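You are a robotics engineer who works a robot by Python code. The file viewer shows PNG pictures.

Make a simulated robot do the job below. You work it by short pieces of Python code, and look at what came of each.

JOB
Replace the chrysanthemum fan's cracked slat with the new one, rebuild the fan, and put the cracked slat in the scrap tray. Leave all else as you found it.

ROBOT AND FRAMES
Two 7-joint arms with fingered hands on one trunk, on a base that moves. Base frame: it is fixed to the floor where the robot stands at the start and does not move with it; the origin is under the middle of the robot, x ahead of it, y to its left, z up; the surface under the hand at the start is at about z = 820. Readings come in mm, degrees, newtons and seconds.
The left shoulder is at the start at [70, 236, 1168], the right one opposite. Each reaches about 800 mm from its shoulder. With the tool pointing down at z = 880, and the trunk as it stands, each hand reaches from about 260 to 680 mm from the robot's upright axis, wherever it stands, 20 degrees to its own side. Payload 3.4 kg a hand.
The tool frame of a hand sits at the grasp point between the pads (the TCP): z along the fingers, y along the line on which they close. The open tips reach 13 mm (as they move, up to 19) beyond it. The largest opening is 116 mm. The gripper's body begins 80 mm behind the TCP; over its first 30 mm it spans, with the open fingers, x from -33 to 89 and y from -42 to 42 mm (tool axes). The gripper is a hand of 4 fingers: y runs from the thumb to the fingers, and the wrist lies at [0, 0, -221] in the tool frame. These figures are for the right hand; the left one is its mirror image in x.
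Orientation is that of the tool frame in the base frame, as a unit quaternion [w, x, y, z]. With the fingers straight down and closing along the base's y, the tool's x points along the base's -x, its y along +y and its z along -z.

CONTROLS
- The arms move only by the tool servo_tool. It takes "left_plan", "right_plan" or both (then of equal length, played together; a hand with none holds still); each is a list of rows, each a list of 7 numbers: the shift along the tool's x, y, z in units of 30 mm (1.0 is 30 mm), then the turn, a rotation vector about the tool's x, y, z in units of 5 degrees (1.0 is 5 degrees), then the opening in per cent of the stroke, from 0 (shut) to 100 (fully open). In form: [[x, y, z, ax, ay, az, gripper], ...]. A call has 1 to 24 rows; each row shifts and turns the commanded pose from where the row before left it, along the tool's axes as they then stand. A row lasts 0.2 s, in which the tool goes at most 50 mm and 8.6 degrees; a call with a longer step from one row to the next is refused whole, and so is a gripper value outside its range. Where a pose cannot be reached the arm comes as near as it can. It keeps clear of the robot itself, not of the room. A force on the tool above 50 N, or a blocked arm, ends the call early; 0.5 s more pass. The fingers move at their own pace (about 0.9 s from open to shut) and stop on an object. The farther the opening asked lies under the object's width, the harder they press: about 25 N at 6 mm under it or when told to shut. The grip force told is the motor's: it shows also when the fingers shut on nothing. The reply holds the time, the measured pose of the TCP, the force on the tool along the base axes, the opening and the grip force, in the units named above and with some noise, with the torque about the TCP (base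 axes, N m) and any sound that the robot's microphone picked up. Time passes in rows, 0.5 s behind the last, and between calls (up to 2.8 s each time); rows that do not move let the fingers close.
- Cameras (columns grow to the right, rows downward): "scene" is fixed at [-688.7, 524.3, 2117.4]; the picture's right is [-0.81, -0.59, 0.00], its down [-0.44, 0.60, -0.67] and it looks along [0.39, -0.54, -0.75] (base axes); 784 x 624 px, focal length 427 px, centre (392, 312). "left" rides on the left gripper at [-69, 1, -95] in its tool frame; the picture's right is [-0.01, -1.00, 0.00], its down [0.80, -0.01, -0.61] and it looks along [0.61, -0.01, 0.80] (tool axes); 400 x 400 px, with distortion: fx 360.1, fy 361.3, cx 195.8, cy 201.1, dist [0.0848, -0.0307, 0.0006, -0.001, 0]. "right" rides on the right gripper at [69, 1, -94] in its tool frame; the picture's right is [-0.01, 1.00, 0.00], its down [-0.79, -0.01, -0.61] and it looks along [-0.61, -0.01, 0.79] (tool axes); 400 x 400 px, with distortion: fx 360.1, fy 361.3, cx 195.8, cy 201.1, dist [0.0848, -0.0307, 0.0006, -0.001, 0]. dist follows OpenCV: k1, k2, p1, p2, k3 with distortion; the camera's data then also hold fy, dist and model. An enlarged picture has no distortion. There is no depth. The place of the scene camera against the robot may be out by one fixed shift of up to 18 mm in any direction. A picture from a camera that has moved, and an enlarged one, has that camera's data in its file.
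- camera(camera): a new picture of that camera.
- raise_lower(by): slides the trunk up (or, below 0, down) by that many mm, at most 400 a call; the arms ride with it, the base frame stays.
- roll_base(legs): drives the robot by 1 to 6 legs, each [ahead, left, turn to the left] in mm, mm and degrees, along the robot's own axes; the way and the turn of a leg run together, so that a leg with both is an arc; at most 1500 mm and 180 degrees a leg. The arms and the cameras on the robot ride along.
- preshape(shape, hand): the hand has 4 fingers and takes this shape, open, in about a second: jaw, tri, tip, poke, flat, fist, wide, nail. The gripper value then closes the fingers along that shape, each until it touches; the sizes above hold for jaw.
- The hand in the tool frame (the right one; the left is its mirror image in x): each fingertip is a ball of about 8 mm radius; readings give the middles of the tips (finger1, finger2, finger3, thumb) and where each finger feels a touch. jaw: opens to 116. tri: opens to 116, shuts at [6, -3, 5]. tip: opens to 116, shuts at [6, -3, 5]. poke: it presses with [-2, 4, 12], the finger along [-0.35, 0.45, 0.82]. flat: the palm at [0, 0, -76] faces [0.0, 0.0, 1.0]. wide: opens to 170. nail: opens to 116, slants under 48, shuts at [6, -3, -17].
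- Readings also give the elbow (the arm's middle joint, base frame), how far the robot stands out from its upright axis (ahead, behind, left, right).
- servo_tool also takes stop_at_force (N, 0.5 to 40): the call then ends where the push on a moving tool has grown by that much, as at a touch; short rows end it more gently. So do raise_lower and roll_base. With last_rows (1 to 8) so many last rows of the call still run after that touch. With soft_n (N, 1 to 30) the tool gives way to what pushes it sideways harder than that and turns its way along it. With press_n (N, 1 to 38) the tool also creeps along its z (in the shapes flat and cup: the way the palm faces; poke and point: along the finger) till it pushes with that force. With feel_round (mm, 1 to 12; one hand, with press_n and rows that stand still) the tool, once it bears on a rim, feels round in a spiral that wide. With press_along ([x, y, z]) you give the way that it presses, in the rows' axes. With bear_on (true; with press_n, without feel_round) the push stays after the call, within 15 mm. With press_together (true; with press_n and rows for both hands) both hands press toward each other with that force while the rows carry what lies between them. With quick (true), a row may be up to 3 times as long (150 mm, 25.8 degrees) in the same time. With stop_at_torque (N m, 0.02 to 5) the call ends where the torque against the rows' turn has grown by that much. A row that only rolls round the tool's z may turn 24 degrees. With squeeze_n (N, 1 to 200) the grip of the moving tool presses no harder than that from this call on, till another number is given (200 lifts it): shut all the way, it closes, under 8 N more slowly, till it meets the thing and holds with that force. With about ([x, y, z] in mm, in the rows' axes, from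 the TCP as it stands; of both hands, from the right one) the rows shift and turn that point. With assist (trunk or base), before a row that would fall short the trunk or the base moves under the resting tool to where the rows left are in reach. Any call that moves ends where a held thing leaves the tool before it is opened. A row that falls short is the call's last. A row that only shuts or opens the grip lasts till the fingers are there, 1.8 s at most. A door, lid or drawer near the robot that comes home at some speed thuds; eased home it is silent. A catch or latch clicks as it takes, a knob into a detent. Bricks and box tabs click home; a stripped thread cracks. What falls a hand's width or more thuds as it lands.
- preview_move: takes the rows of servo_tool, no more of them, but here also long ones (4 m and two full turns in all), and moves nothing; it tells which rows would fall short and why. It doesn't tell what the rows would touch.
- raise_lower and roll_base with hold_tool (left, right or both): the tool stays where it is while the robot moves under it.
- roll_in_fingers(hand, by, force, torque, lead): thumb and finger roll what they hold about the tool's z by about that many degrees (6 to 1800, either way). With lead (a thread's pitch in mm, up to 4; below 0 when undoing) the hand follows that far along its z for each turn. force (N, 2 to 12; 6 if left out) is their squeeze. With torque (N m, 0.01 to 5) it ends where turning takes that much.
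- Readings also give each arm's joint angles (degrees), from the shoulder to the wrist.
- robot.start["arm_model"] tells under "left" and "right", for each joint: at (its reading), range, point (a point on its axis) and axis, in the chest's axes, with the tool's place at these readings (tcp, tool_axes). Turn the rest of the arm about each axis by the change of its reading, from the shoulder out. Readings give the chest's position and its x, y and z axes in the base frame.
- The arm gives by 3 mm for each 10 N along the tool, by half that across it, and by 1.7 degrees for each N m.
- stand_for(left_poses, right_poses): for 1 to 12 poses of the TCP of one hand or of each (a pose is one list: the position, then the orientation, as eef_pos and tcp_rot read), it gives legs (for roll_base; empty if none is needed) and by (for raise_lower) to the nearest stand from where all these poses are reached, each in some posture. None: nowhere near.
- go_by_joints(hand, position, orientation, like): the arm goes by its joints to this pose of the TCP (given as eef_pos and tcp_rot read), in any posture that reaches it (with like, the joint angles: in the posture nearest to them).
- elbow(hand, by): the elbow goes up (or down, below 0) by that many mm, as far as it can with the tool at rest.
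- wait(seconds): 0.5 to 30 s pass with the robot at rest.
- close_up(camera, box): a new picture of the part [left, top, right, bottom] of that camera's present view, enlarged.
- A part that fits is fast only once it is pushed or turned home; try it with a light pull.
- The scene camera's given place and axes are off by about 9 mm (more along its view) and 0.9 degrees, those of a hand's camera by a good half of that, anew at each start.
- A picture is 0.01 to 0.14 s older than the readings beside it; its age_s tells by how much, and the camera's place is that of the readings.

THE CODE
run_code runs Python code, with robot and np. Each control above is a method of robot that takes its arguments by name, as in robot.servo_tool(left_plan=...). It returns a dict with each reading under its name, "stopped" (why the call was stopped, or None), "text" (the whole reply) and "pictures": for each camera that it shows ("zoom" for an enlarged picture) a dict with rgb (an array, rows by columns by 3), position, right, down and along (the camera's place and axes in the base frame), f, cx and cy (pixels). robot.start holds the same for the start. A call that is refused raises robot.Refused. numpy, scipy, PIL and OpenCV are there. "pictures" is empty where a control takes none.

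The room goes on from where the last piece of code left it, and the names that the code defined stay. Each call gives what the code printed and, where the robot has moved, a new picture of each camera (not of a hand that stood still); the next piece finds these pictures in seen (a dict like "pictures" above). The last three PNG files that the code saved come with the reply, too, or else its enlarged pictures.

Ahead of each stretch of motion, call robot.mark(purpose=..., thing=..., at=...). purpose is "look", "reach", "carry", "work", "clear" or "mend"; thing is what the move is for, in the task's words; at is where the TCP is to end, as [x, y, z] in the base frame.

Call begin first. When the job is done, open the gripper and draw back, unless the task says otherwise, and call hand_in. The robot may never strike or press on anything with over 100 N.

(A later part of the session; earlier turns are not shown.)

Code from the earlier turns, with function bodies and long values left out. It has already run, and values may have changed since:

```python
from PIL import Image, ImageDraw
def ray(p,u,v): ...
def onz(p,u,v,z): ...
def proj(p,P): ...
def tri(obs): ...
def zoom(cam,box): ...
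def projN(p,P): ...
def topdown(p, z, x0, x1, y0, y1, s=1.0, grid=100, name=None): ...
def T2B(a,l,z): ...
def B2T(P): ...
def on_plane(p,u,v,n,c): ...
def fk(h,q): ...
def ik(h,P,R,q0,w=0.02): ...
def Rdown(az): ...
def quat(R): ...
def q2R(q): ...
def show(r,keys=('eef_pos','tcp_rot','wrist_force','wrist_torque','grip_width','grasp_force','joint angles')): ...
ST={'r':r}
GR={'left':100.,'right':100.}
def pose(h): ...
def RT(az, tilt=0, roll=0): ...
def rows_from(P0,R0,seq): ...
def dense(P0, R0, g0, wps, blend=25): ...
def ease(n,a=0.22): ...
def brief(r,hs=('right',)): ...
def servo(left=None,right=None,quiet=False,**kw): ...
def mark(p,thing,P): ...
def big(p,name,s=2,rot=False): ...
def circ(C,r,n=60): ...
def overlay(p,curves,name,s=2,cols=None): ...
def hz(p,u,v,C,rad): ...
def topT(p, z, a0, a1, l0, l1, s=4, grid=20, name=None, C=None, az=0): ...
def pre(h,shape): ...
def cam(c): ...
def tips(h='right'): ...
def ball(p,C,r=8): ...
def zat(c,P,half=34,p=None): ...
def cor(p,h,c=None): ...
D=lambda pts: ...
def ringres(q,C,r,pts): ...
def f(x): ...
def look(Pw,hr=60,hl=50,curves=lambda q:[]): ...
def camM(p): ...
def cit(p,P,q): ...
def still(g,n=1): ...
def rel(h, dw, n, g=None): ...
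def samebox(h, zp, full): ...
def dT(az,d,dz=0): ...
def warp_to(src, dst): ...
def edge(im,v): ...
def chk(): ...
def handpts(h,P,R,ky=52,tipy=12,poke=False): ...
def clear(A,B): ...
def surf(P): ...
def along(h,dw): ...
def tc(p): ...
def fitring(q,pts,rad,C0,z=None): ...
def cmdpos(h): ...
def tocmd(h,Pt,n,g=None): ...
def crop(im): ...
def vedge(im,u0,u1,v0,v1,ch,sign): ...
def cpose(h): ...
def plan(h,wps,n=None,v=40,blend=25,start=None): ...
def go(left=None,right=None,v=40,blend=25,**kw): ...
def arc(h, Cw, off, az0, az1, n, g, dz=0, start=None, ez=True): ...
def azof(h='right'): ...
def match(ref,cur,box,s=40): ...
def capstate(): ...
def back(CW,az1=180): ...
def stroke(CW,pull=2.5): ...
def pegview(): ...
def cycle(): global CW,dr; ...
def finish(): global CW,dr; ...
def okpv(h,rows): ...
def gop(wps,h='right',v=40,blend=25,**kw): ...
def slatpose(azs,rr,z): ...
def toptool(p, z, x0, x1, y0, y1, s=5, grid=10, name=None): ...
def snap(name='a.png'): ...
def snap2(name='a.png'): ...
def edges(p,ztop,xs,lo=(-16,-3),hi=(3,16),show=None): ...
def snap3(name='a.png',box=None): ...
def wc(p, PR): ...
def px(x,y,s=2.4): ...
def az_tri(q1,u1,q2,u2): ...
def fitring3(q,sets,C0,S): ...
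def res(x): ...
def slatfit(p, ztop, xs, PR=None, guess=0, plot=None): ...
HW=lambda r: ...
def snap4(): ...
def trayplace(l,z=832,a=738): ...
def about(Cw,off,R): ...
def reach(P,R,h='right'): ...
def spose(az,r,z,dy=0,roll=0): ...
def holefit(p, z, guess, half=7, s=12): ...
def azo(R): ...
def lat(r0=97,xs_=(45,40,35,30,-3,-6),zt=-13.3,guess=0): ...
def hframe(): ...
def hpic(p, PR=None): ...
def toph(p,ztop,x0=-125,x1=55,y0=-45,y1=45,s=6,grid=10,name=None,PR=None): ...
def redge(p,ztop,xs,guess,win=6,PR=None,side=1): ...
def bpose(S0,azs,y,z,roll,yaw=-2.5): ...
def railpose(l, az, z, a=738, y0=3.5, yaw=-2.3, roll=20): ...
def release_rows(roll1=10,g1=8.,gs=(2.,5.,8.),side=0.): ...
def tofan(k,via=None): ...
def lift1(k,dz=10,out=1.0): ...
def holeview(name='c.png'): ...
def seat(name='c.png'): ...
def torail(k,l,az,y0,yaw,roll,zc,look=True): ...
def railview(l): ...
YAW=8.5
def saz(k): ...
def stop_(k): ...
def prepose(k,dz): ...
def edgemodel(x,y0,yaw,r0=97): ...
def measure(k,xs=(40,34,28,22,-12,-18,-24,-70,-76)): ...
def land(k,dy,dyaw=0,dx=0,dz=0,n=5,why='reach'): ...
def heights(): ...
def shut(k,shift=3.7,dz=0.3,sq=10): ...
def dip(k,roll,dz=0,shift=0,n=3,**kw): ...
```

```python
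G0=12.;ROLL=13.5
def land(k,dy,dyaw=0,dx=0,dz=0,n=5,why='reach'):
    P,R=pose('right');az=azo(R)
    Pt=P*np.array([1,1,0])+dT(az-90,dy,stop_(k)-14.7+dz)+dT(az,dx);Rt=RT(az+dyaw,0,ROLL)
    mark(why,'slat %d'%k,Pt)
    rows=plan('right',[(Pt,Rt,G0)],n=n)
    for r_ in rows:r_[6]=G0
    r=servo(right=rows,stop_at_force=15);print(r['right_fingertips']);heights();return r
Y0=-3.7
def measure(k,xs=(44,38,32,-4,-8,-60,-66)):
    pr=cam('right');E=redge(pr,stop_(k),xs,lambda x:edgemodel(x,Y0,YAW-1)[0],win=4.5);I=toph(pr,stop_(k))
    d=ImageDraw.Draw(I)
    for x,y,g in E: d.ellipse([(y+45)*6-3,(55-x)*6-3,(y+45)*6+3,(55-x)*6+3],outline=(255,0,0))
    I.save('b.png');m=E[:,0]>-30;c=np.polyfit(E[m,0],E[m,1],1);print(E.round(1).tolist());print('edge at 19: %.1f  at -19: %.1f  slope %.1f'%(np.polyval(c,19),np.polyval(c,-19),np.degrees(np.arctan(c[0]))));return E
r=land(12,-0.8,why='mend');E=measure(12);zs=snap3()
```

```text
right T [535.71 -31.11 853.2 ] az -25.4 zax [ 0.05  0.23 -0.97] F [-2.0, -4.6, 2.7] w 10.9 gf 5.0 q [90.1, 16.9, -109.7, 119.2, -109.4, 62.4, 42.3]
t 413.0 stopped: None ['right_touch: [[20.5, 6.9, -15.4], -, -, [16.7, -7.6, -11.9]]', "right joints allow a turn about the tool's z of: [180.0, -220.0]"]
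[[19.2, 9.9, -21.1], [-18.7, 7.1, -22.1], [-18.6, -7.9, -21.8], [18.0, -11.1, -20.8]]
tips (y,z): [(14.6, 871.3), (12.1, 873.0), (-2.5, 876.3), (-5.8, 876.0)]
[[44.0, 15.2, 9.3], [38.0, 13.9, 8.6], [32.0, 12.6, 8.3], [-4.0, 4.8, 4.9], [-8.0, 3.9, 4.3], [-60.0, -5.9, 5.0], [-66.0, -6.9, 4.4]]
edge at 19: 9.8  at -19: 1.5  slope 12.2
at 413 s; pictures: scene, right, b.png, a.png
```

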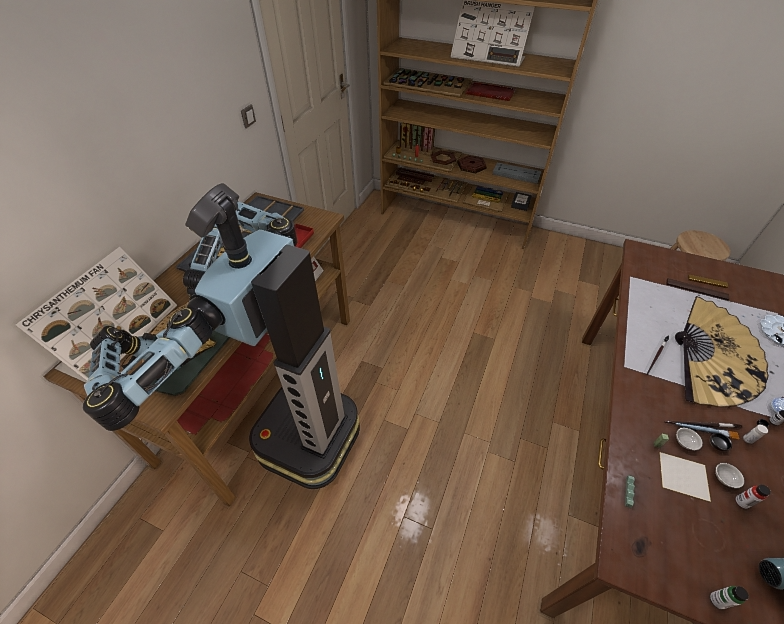

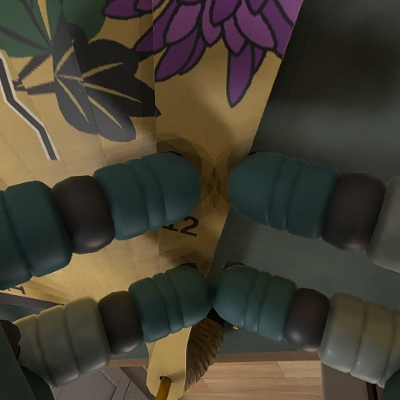

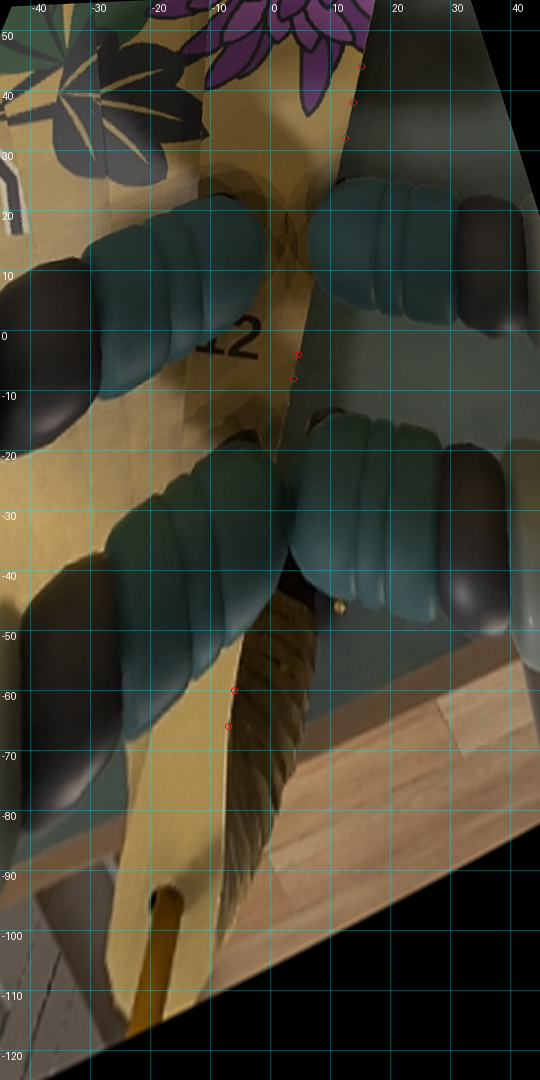

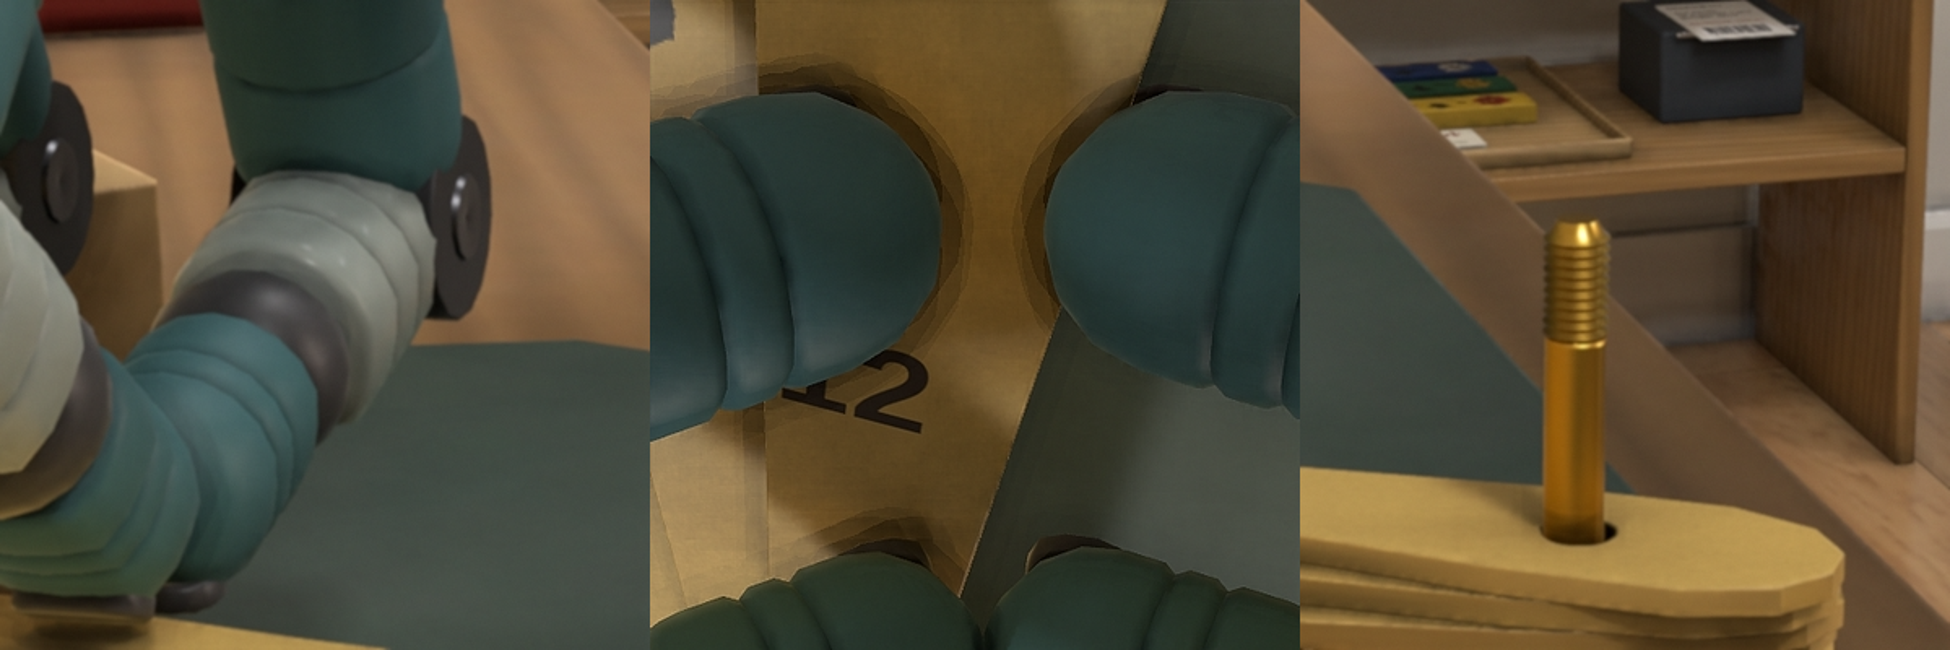

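```python
G0=18.;ROLL=7
P,R=pose('right');az=azo(R)
# left edge at x=0 is at y=-14.65; it is to lie at -12
Pt=P*np.array([1,1,0])+dT(az-90,-2.9,stop_(11)-13.4);Rt=RT(az-3.7,0,ROLL)
mark('mend','slat 12',Pt)
Pa=Pt+np.array([0,0,5.5])
rows=plan('right',[(Pa,Rt,G0)],n=3)
for r_ in rows:r_[6]=G0
rows+=plan('right',[(Pt,Rt,G0)],n=3,start=(Pa,Rt))
for r_ in rows:r_[6]=G0
r=servo(right=rows,stop_at_force=15);print(r['right_fingertips']);heights()
Y0=-2;YAW=4.5
E=measure(12);zs=snap3()
```

```text
right T [536.96 -29.65 853.9 ] az -29.2 zax [ 0.03  0.11 -0.99] F [0.0, 0.4, 2.8] w 21.4 gf 0.0 q [90.4, 12.0, -108.1, 113.3, -101.8, 68.2, 42.5]
t 414.4 stopped: None ['right_touch: [-, -, [-18.5, -16.1, -8.4], [16.4, -16.7, -8.0]]', "right joints allow a turn about the tool's z of: [130.0, -210.0]"]
[[19.1, 17.9, -16.4], [-20.1, 17.5, -17.1], [-18.8, -19.0, -18.6], [17.5, -18.7, -17.7]]
tips (y,z): [(19.7, 868.0), (19.4, 868.8), (-16.7, 874.6), (-16.5, 873.7)]
[[44.0, 15.7, 9.4], [38.0, 14.8, 6.9], [32.0, 13.9, 6.6], [-4.0, 8.5, 7.2], [-8.0, 8.0, 6.2], [-60.0, 1.6, 6.3], [-66.0, 1.0, 4.4]]
edge at 19: 12.0  at -19: 6.3  slope 8.5
at 414 s; pictures: scene, right, b.png, a.png
```

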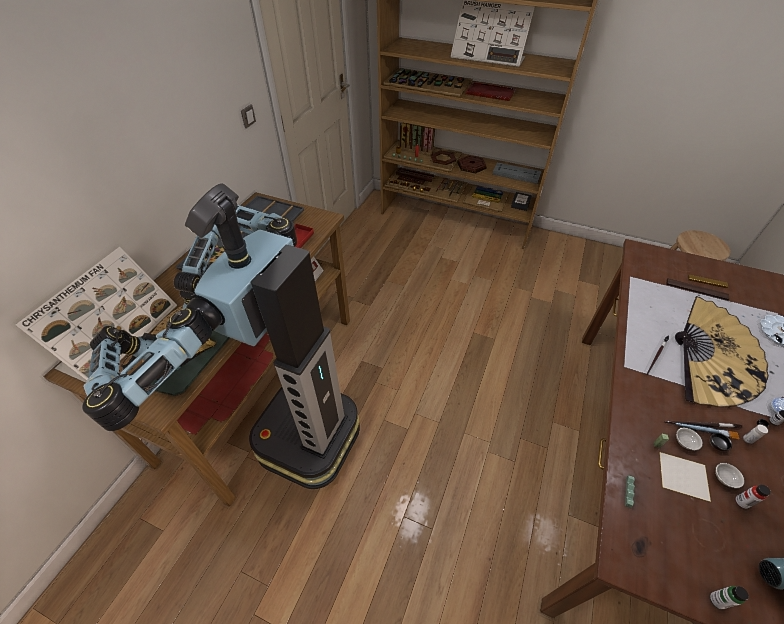

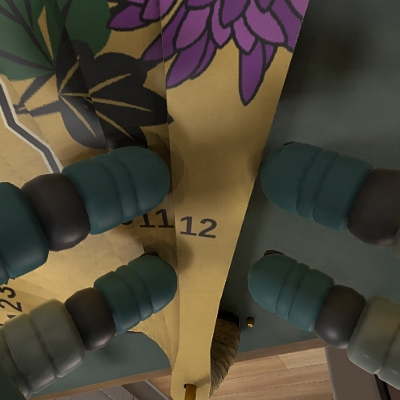

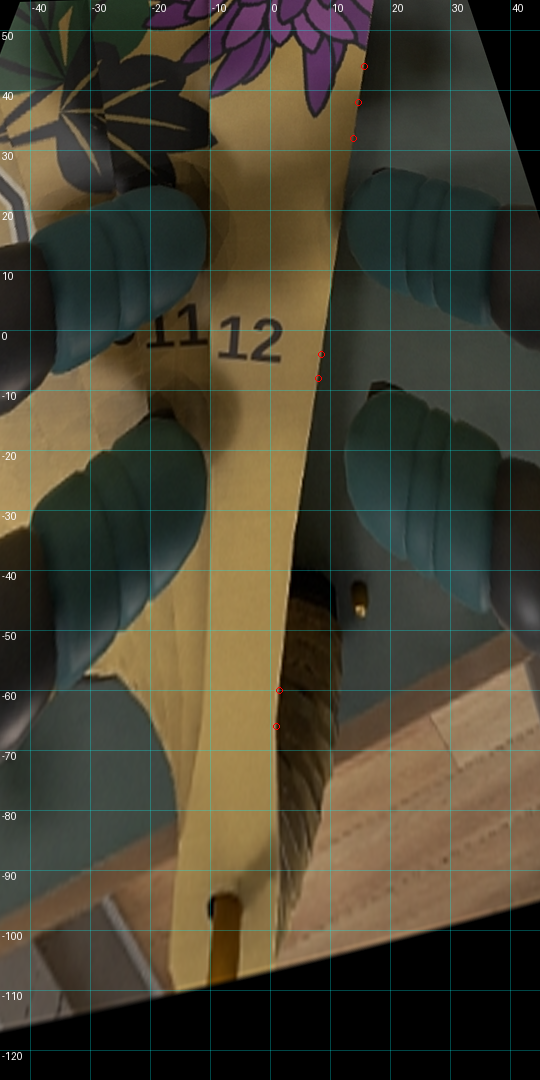

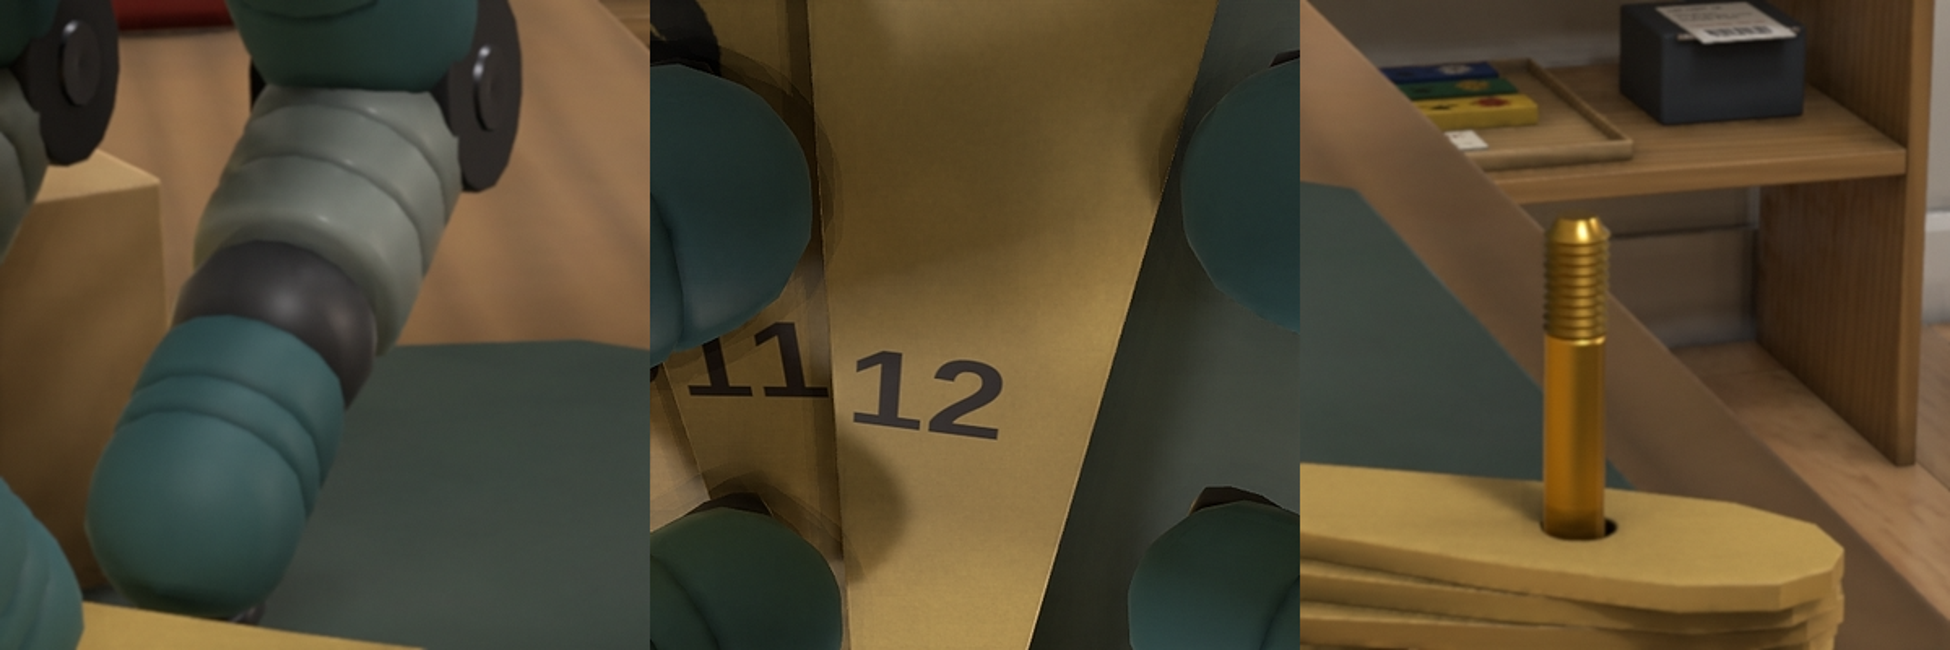

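```python
def seqrows(steps):
    # steps: (shift to the left, dz, roll, grip) from the commanded pose
    Pc,Rc=cpose('right');az=azo(Rc)
    seq=[(Pc+dT(az-90,-s,dz),RT(az,0,ro),g) for s,dz,ro,g in steps]
    return rows_from(Pc,Rc,seq),seq[-1][0]
rows,P1=seqrows([(0,0.2,5.5,12),(0.6,0.4,4,8),(1.4,0.6,2.5,3.5),(2.2,0.8,1.5,3.5)])
mark('mend','slat 12',P1)
r=servo(right=rows+still(3.5,2),squeeze_n=12);print(r['right_fingertips']);heights()
E=measure(12);zs=snap3()
```

```text
right T [537.11 -29.48 854.4 ] az -29.3 zax [ 0.01  0.02 -1.  ] F [-0.1, -5.0, 5.9] w 13.1 gf 12.2 q [90.3, 8.2, -107.3, 108.0, -96.3, 72.5, 39.7]
t 416.1 stopped: None ['right_touch: [[19.7, 11.5, -12.1], [-14.3, 7.8, -10.6], [-18.3, -10.0, -10.7], [22.0, -9.6, -10.6]]', "right joints allow a turn about the tool's z of: [130.0, -210.0]"]
[[18.6, 15.7, -19.4], [-18.4, 11.1, -20.4], [-18.6, -13.7, -18.8], [18.6, -13.0, -18.5]]
tips (y,z): [(16.2, 873.5), (11.6, 874.5), (-13.2, 873.5), (-12.5, 873.3)]
[[44.0, 15.7, 9.6], [38.0, 14.9, 7.3], [32.0, 14.0, 6.4], [-4.0, 8.8, 6.7], [-8.0, 8.2, 6.6], [-60.0, 2.1, 5.6], [-66.0, 1.6, 6.0]]
edge at 19: 12.1  at -19: 6.6  slope 8.2
at 416 s; pictures: scene, right, b.png, a.png
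```

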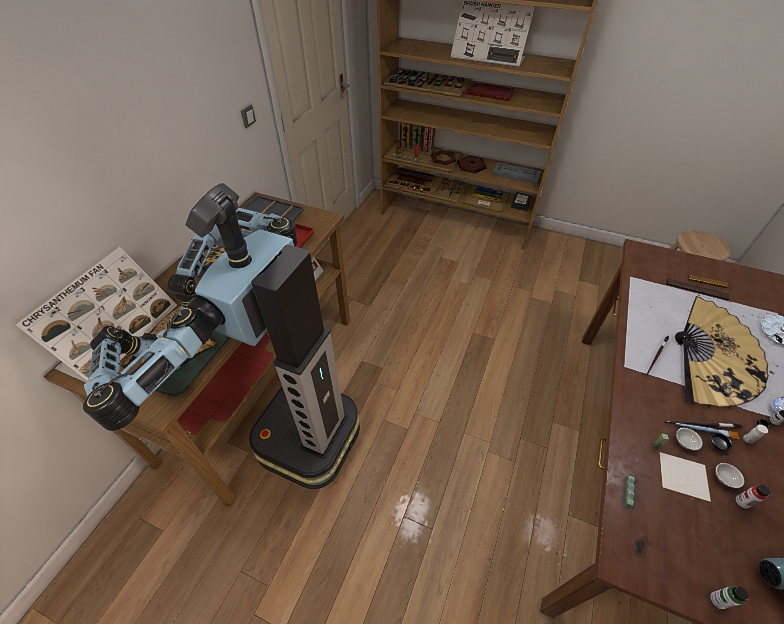

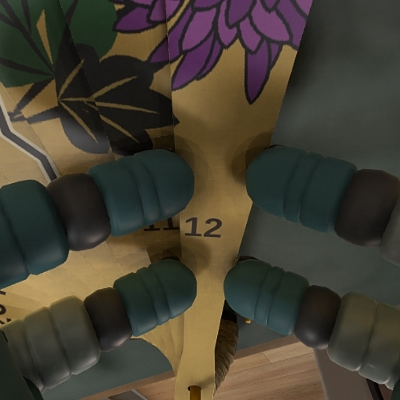

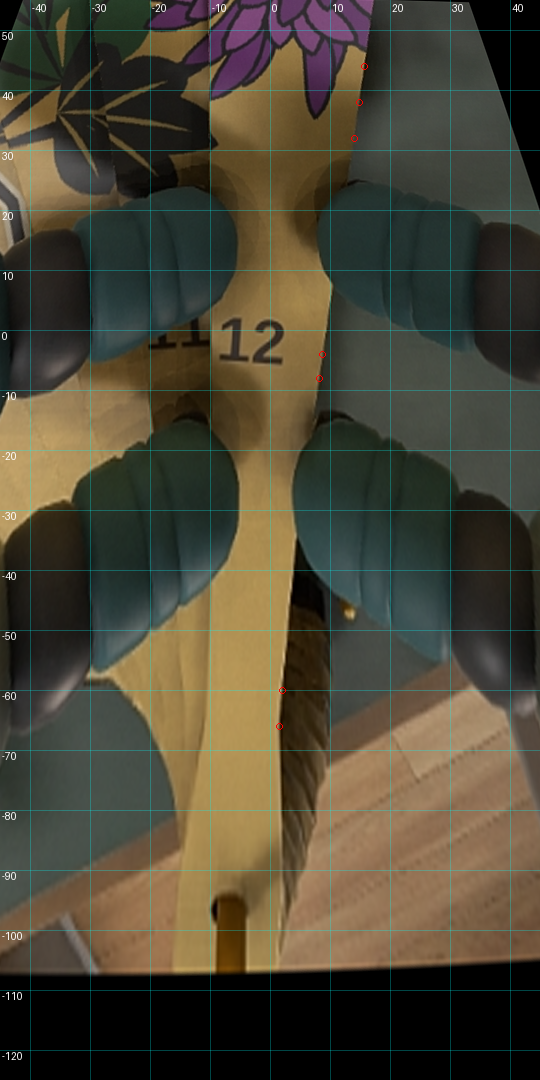

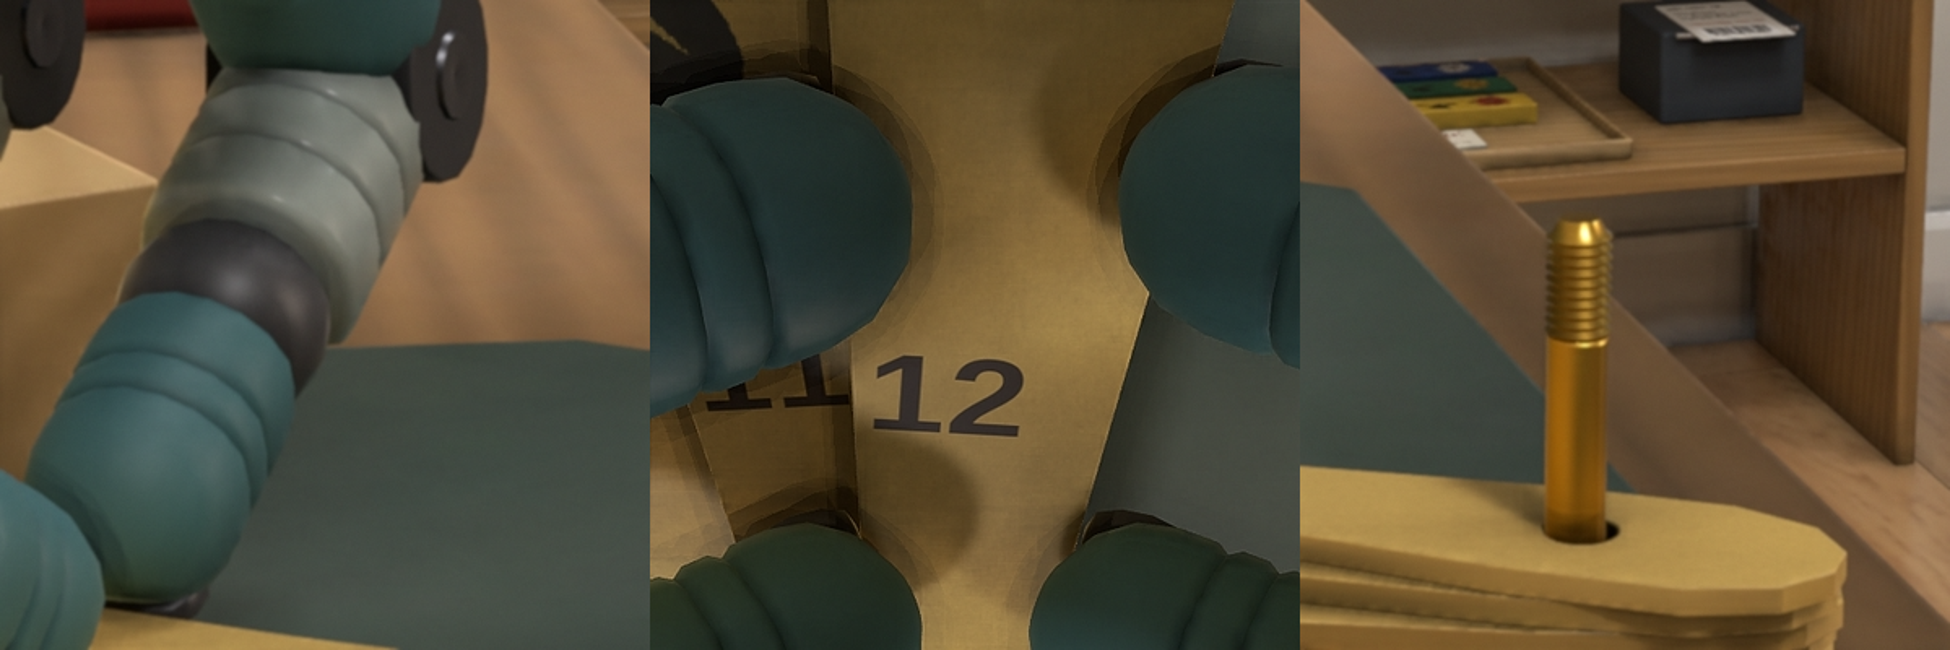

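```python
def dip(k,roll,dz=0,shift=0,n=3,why='reach',g=None,**kw):
    Pc,Rc=cpose('right');az=azo(Rc);ft=np.array(ST['r']['right_fingertips']);g=GR['right'] if g is None else g
    off=np.array([0,ft[2:,1].mean()+2,ft[2:,2].mean()+9]);L0=Pc+Rc@off;R1=RT(az,0,roll);P1=L0-R1@off+dT(az-90,-shift,dz)
    mark(why,'slat %d'%k,P1)
    rows=plan('right',[(P1,R1,g)],n=n)
    for r_ in rows:r_[6]=float(g)
    r=servo(right=rows+still(g,1),**kw);print(r['right_fingertips']);heights();return r
r=dip(12,7.5,0,0,why='mend');E=measure(12);zs=snap3()
```

```text
right T [538.93 -27.73 853.6 ] az -29.3 zax [ 0.04  0.12 -0.99] F [0.4, -4.1, 6.6] w 12.5 gf 11.7 q [90.2, 12.2, -108.0, 113.5, -102.5, 67.8, 42.9]
t 417.4 stopped: None ['right_touch: [[19.1, 11.0, -13.0], [-14.4, 7.1, -11.9], [-18.6, -9.6, -10.6], [22.0, -10.7, -9.7]]', "right joints allow a turn about the tool's z of: [160.0, -210.0]"]
[[19.7, 13.7, -20.0], [-19.7, 9.7, -19.9], [-18.5, -12.6, -17.2], [18.6, -13.2, -18.2]]
tips (y,z): [(16.2, 871.6), (12.2, 872.0), (-10.2, 872.3), (-10.7, 873.4)]
[[44.0, 16.0, 9.0], [38.0, 15.1, 6.6], [32.0, 14.3, 5.8], [-4.0, 9.1, 6.1], [-8.0, 8.6, 5.1], [-60.0, 2.4, 5.6], [-66.0, 2.1, 4.8]]
edge at 19: 12.4  at -19: 7.0  slope 8.1
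at 417 s; pictures: scene, right, b.png, a.png
```

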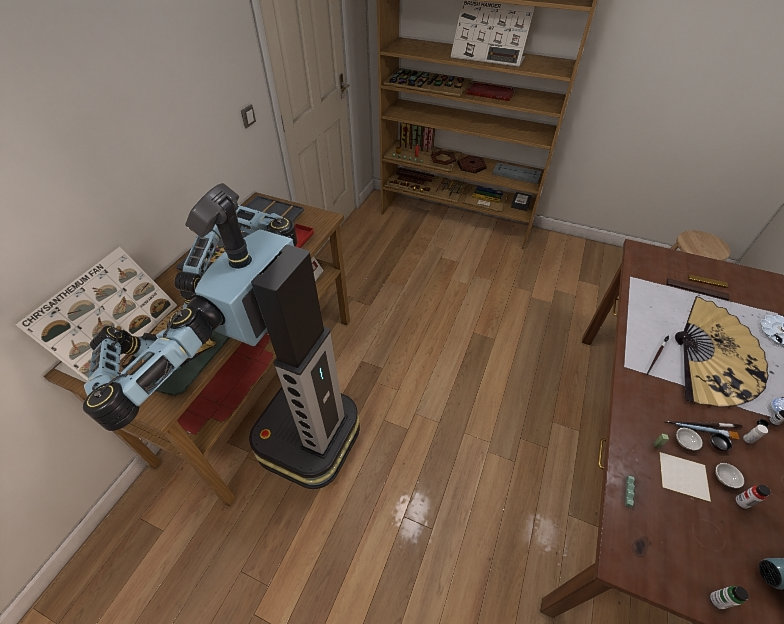

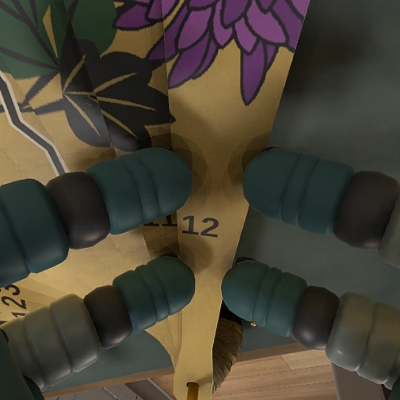

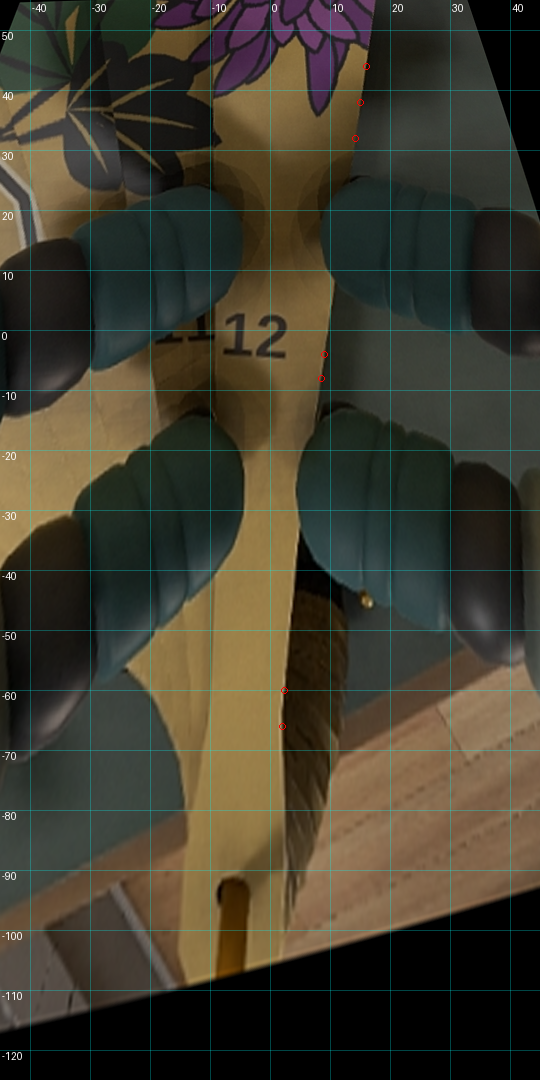

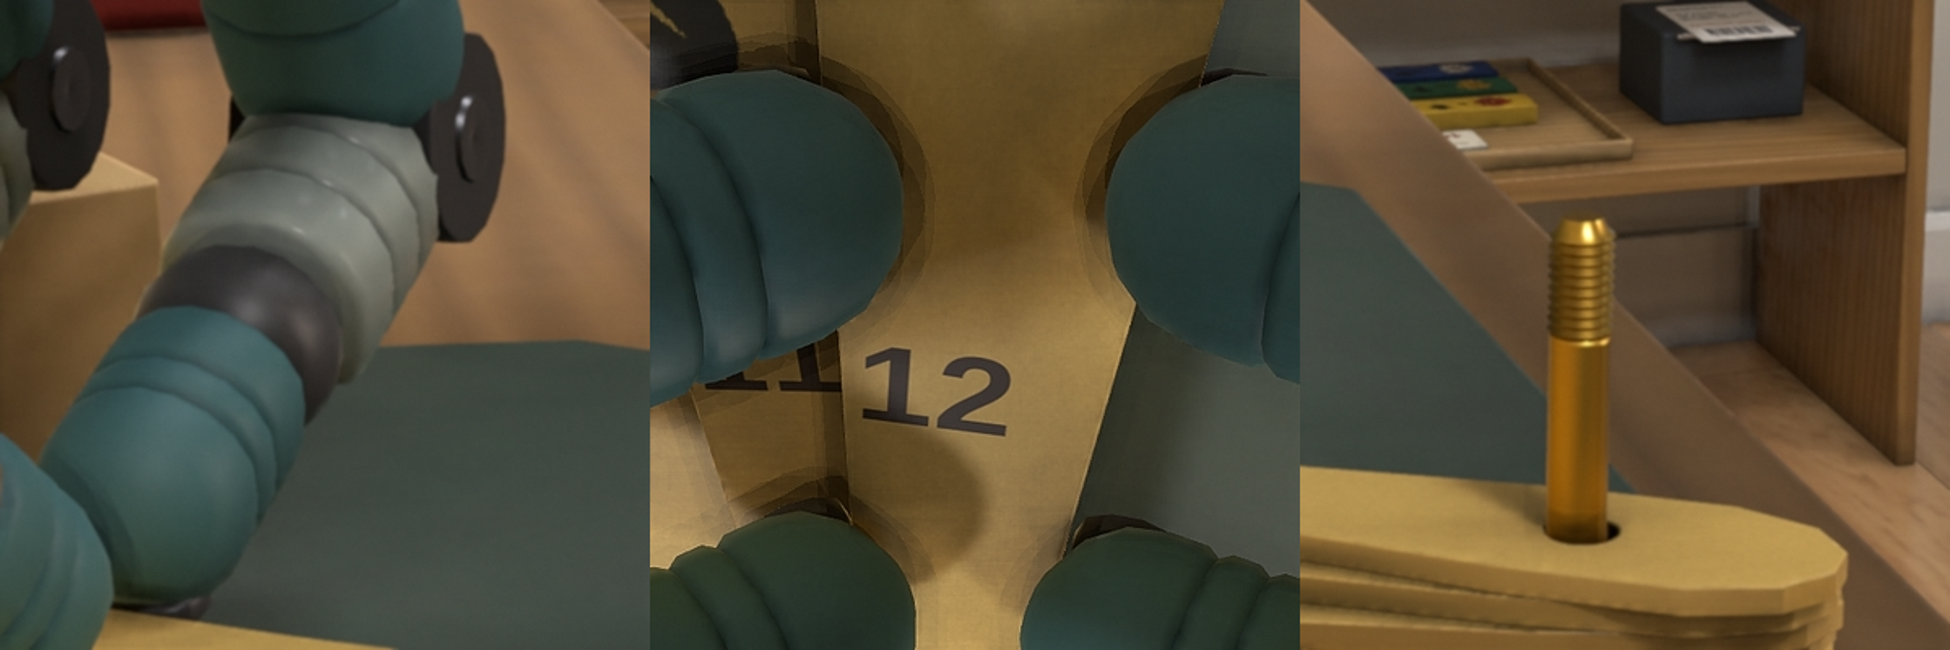

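```python
r=dip(12,13.5,0.3,0,why='mend',squeeze_n=6);E=measure(12);zs=snap3()
```

```text
right T [539.44 -25.9  853.1 ] az -29.4 zax [ 0.07  0.22 -0.97] F [-0.2, -5.1, 10.3] w 12.9 gf 6.5 q [91.0, 15.2, -109.7, 118.2, -109.0, 63.3, 46.9]
t 418.5 stopped: None ['right_touch: [[20.0, 10.9, -15.2], [-18.4, 4.7, -14.4], [-17.8, -10.9, -9.9], [20.3, -11.3, -10.1]]', "right joints allow a turn about the tool's z of: [170.0, -220.0]"]
[[19.3, 13.4, -20.4], [-19.7, 9.7, -19.9], [-19.2, -14.1, -18.5], [18.6, -13.2, -18.2]]
tips (y,z): [(17.7, 870.0), (14.0, 870.2), (-9.5, 874.3), (-8.7, 873.9)]
[[44.0, 17.0, 12.0], [38.0, 16.1, 9.7], [32.0, 15.2, 7.5], [-4.0, 10.1, 7.5], [-8.0, 9.4, 5.7], [-60.0, 3.5, 7.2], [-66.0, 3.0, 4.5]]
edge at 19: 13.4  at -19: 7.9  slope 8.2
at 419 s; pictures: scene, right, b.png, a.png
```

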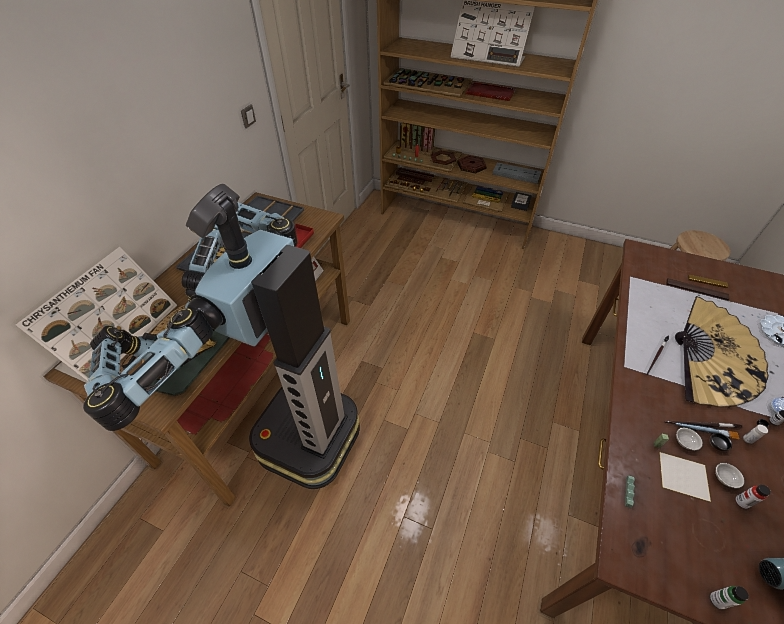

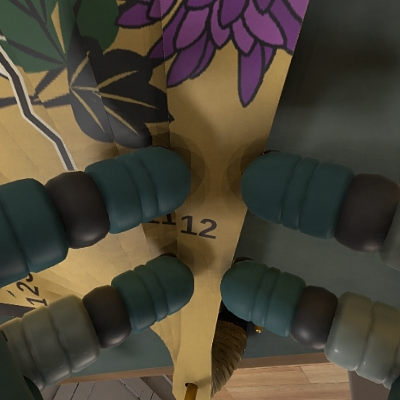

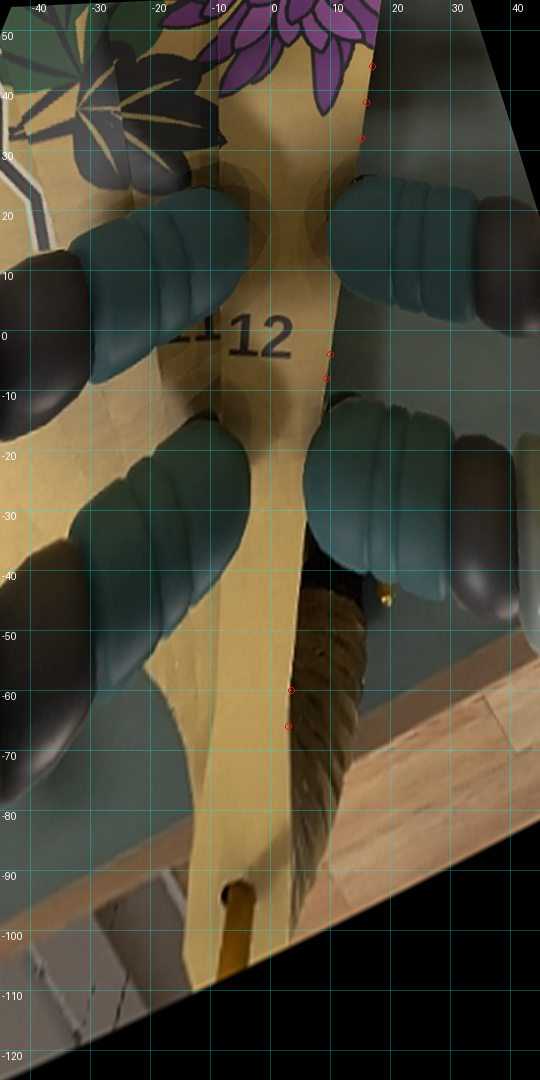

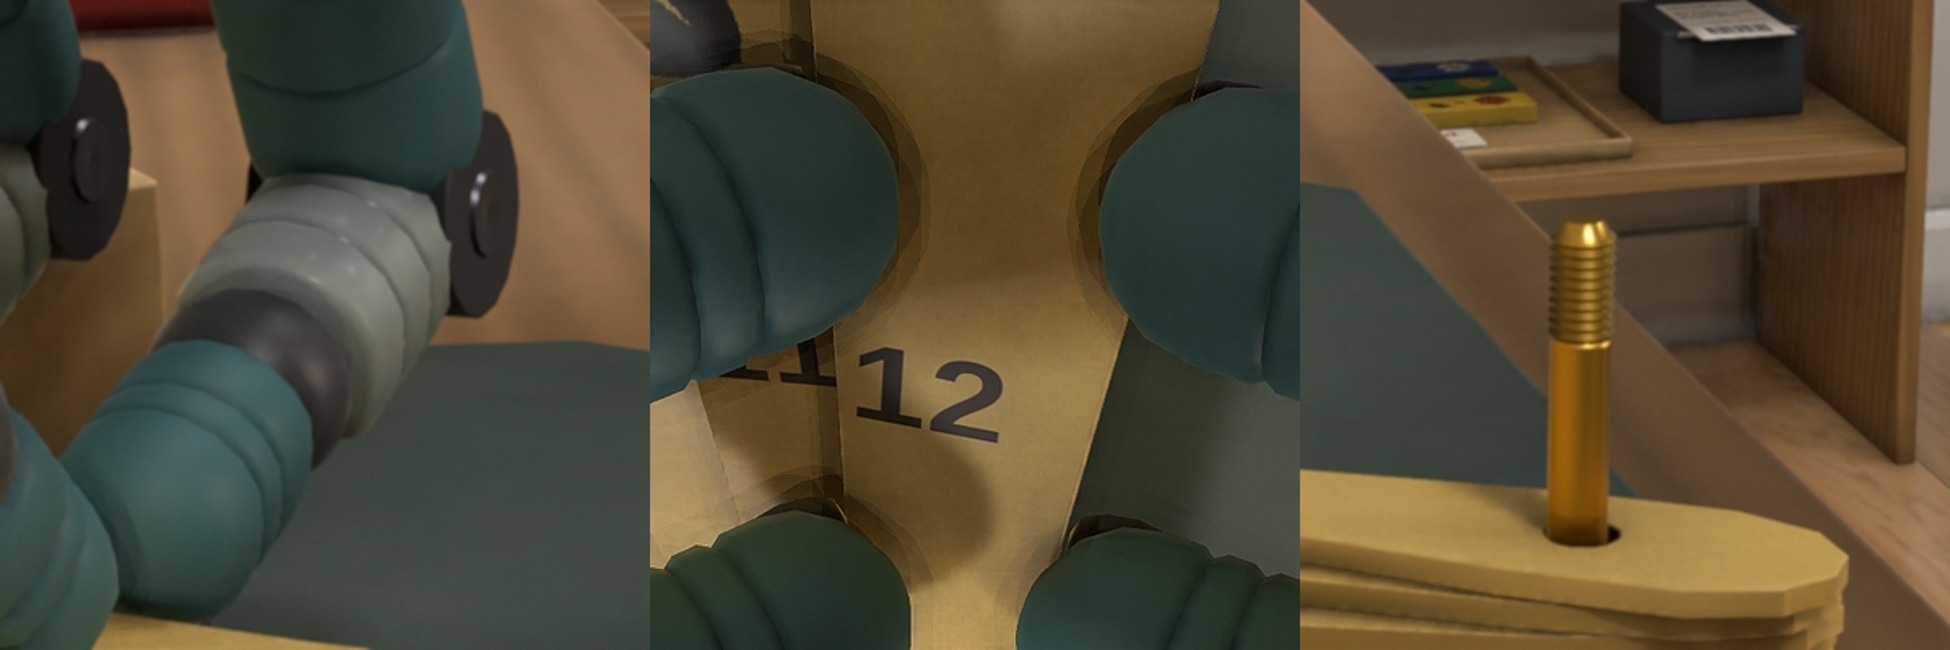

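```python
Pc,Rc=cpose('right');az=azo(Rc)
off=np.array([0,-11.5,-9.3]);L0=Pc+Rc@off;R1=RT(az,0,6);P1=L0-R1@off+np.array([0,0,1.0])
mark('mend','slat 12',P1)
r=servo(right=still(3.5,2)+plan('right',[(P1,R1,3.5)],n=4)+still(3.5,1),squeeze_n=14);print(r['right_fingertips']);heights();E=measure(12);zs=snap3()
```

```text
right T [538.9 -26.5 854.9] az -29.3 zax [ 0.03  0.1  -0.99] F [1.2, -4.7, 5.9] w 12.8 gf 13.8 q [91.2, 11.0, -108.2, 112.3, -100.0, 68.2, 42.1]
t 420.4 stopped: None ['right_touch: [[20.7, 12.5, -14.0], [-16.7, 7.0, -12.5], [-18.3, -10.3, -9.7], [19.6, -10.0, -11.1]]', "right joints allow a turn about the tool's z of: [130.0, -210.0]"]
[[19.1, 13.9, -18.8], [-19.1, 9.9, -18.9], [-18.5, -12.1, -19.4], [18.2, -12.8, -18.9]]
tips (y,z): [(15.8, 872.0), (11.9, 872.7), (-10.0, 875.5), (-10.7, 875.0)]
[[44.0, 16.5, 9.5], [38.0, 15.6, 7.2], [32.0, 14.7, 5.7], [-4.0, 9.6, 6.7], [-8.0, 9.0, 6.2], [-60.0, 2.9, 5.3], [-66.0, 2.4, 5.3]]
edge at 19: 12.9  at -19: 7.4  slope 8.2
at 420 s; pictures: scene, right, b.png, a.png
```

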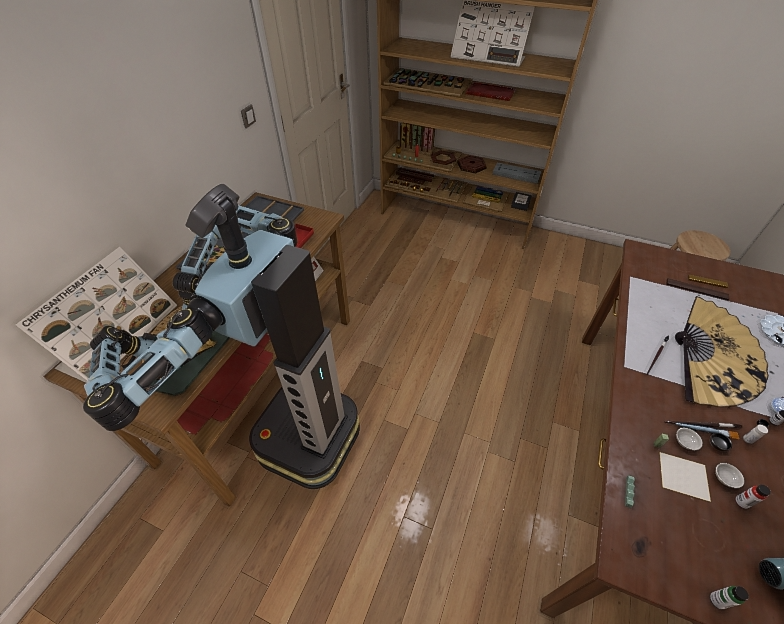

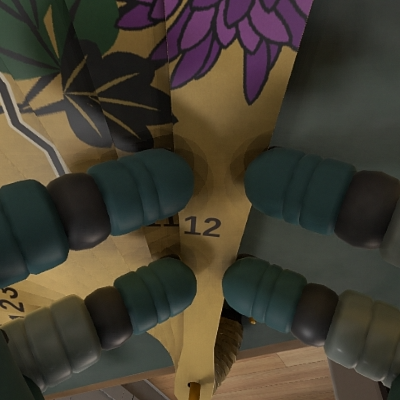

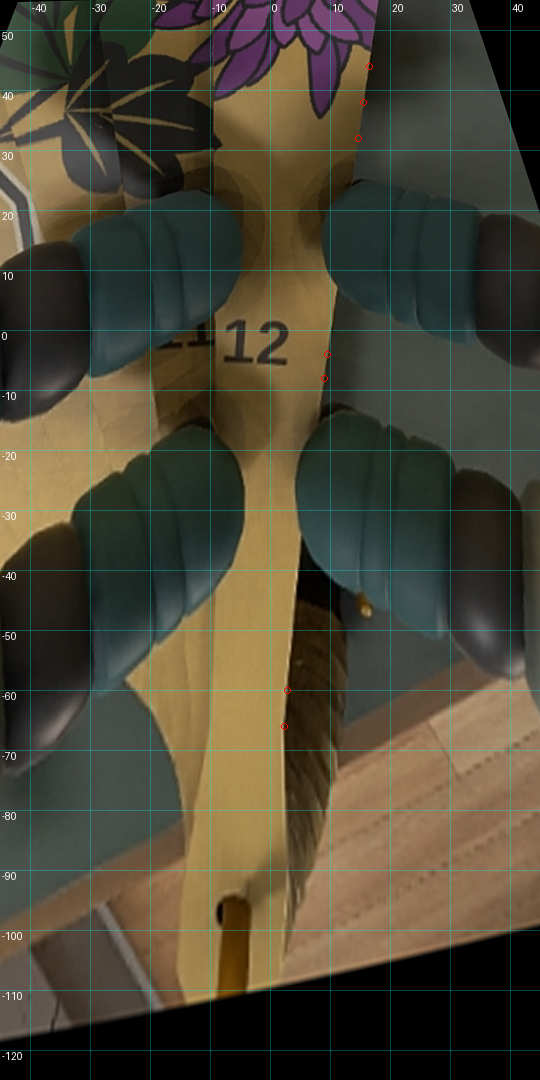

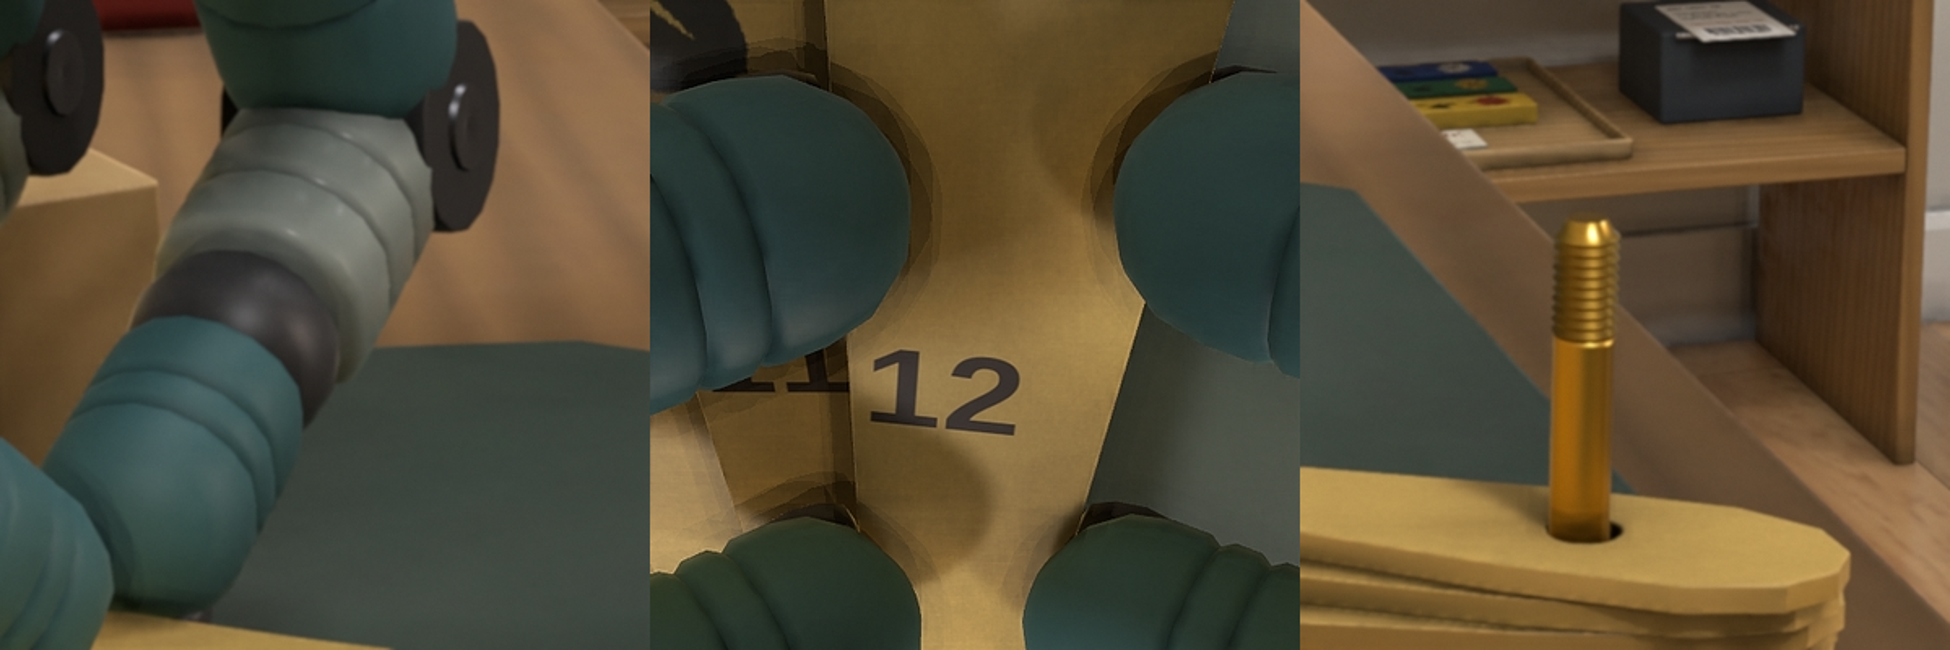

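```python
Pc,Rc=cpose('right');az=azo(Rc)
P1=Pc+dT(az-90,0.8,0.3);mark('mend','slat 12',P1)
r=servo(right=tocmd('right',P1,2)+still(3.5,3),squeeze_n=24);print(r['right_fingertips']);heights();E=measure(12);zs=snap3()
```

```text
right T [538.9 -26.5 855. ] az -29.3 zax [ 0.03  0.1  -0.99] F [0.6, -1.9, 6.9] w 12.7 gf 24.5 q [91.3, 11.1, -108.2, 112.4, -100.1, 68.2, 42.2]
t 421.5 stopped: None ['right_touch: [[20.5, 11.6, -12.9], [-16.1, 7.1, -12.0], [-17.9, -10.5, -10.3], [20.5, -9.8, -11.6]]', "right joints allow a turn about the tool's z of: [130.0, -210.0]"]
[[19.1, 13.9, -18.8], [-19.1, 9.9, -18.9], [-18.5, -12.1, -19.4], [18.2, -12.8, -18.9]]
tips (y,z): [(15.8, 872.2), (11.9, 872.7), (-10.0, 875.6), (-10.7, 875.2)]
[[44.0, 16.6, 9.2], [38.0, 15.7, 6.9], [32.0, 14.9, 6.1], [-4.0, 9.7, 6.7], [-8.0, 9.1, 5.9], [-60.0, 3.0, 5.2], [-66.0, 2.4, 5.1]]
edge at 19: 13.0  at -19: 7.5  slope 8.2
at 422 s; pictures: scene, b.png, a.png
```

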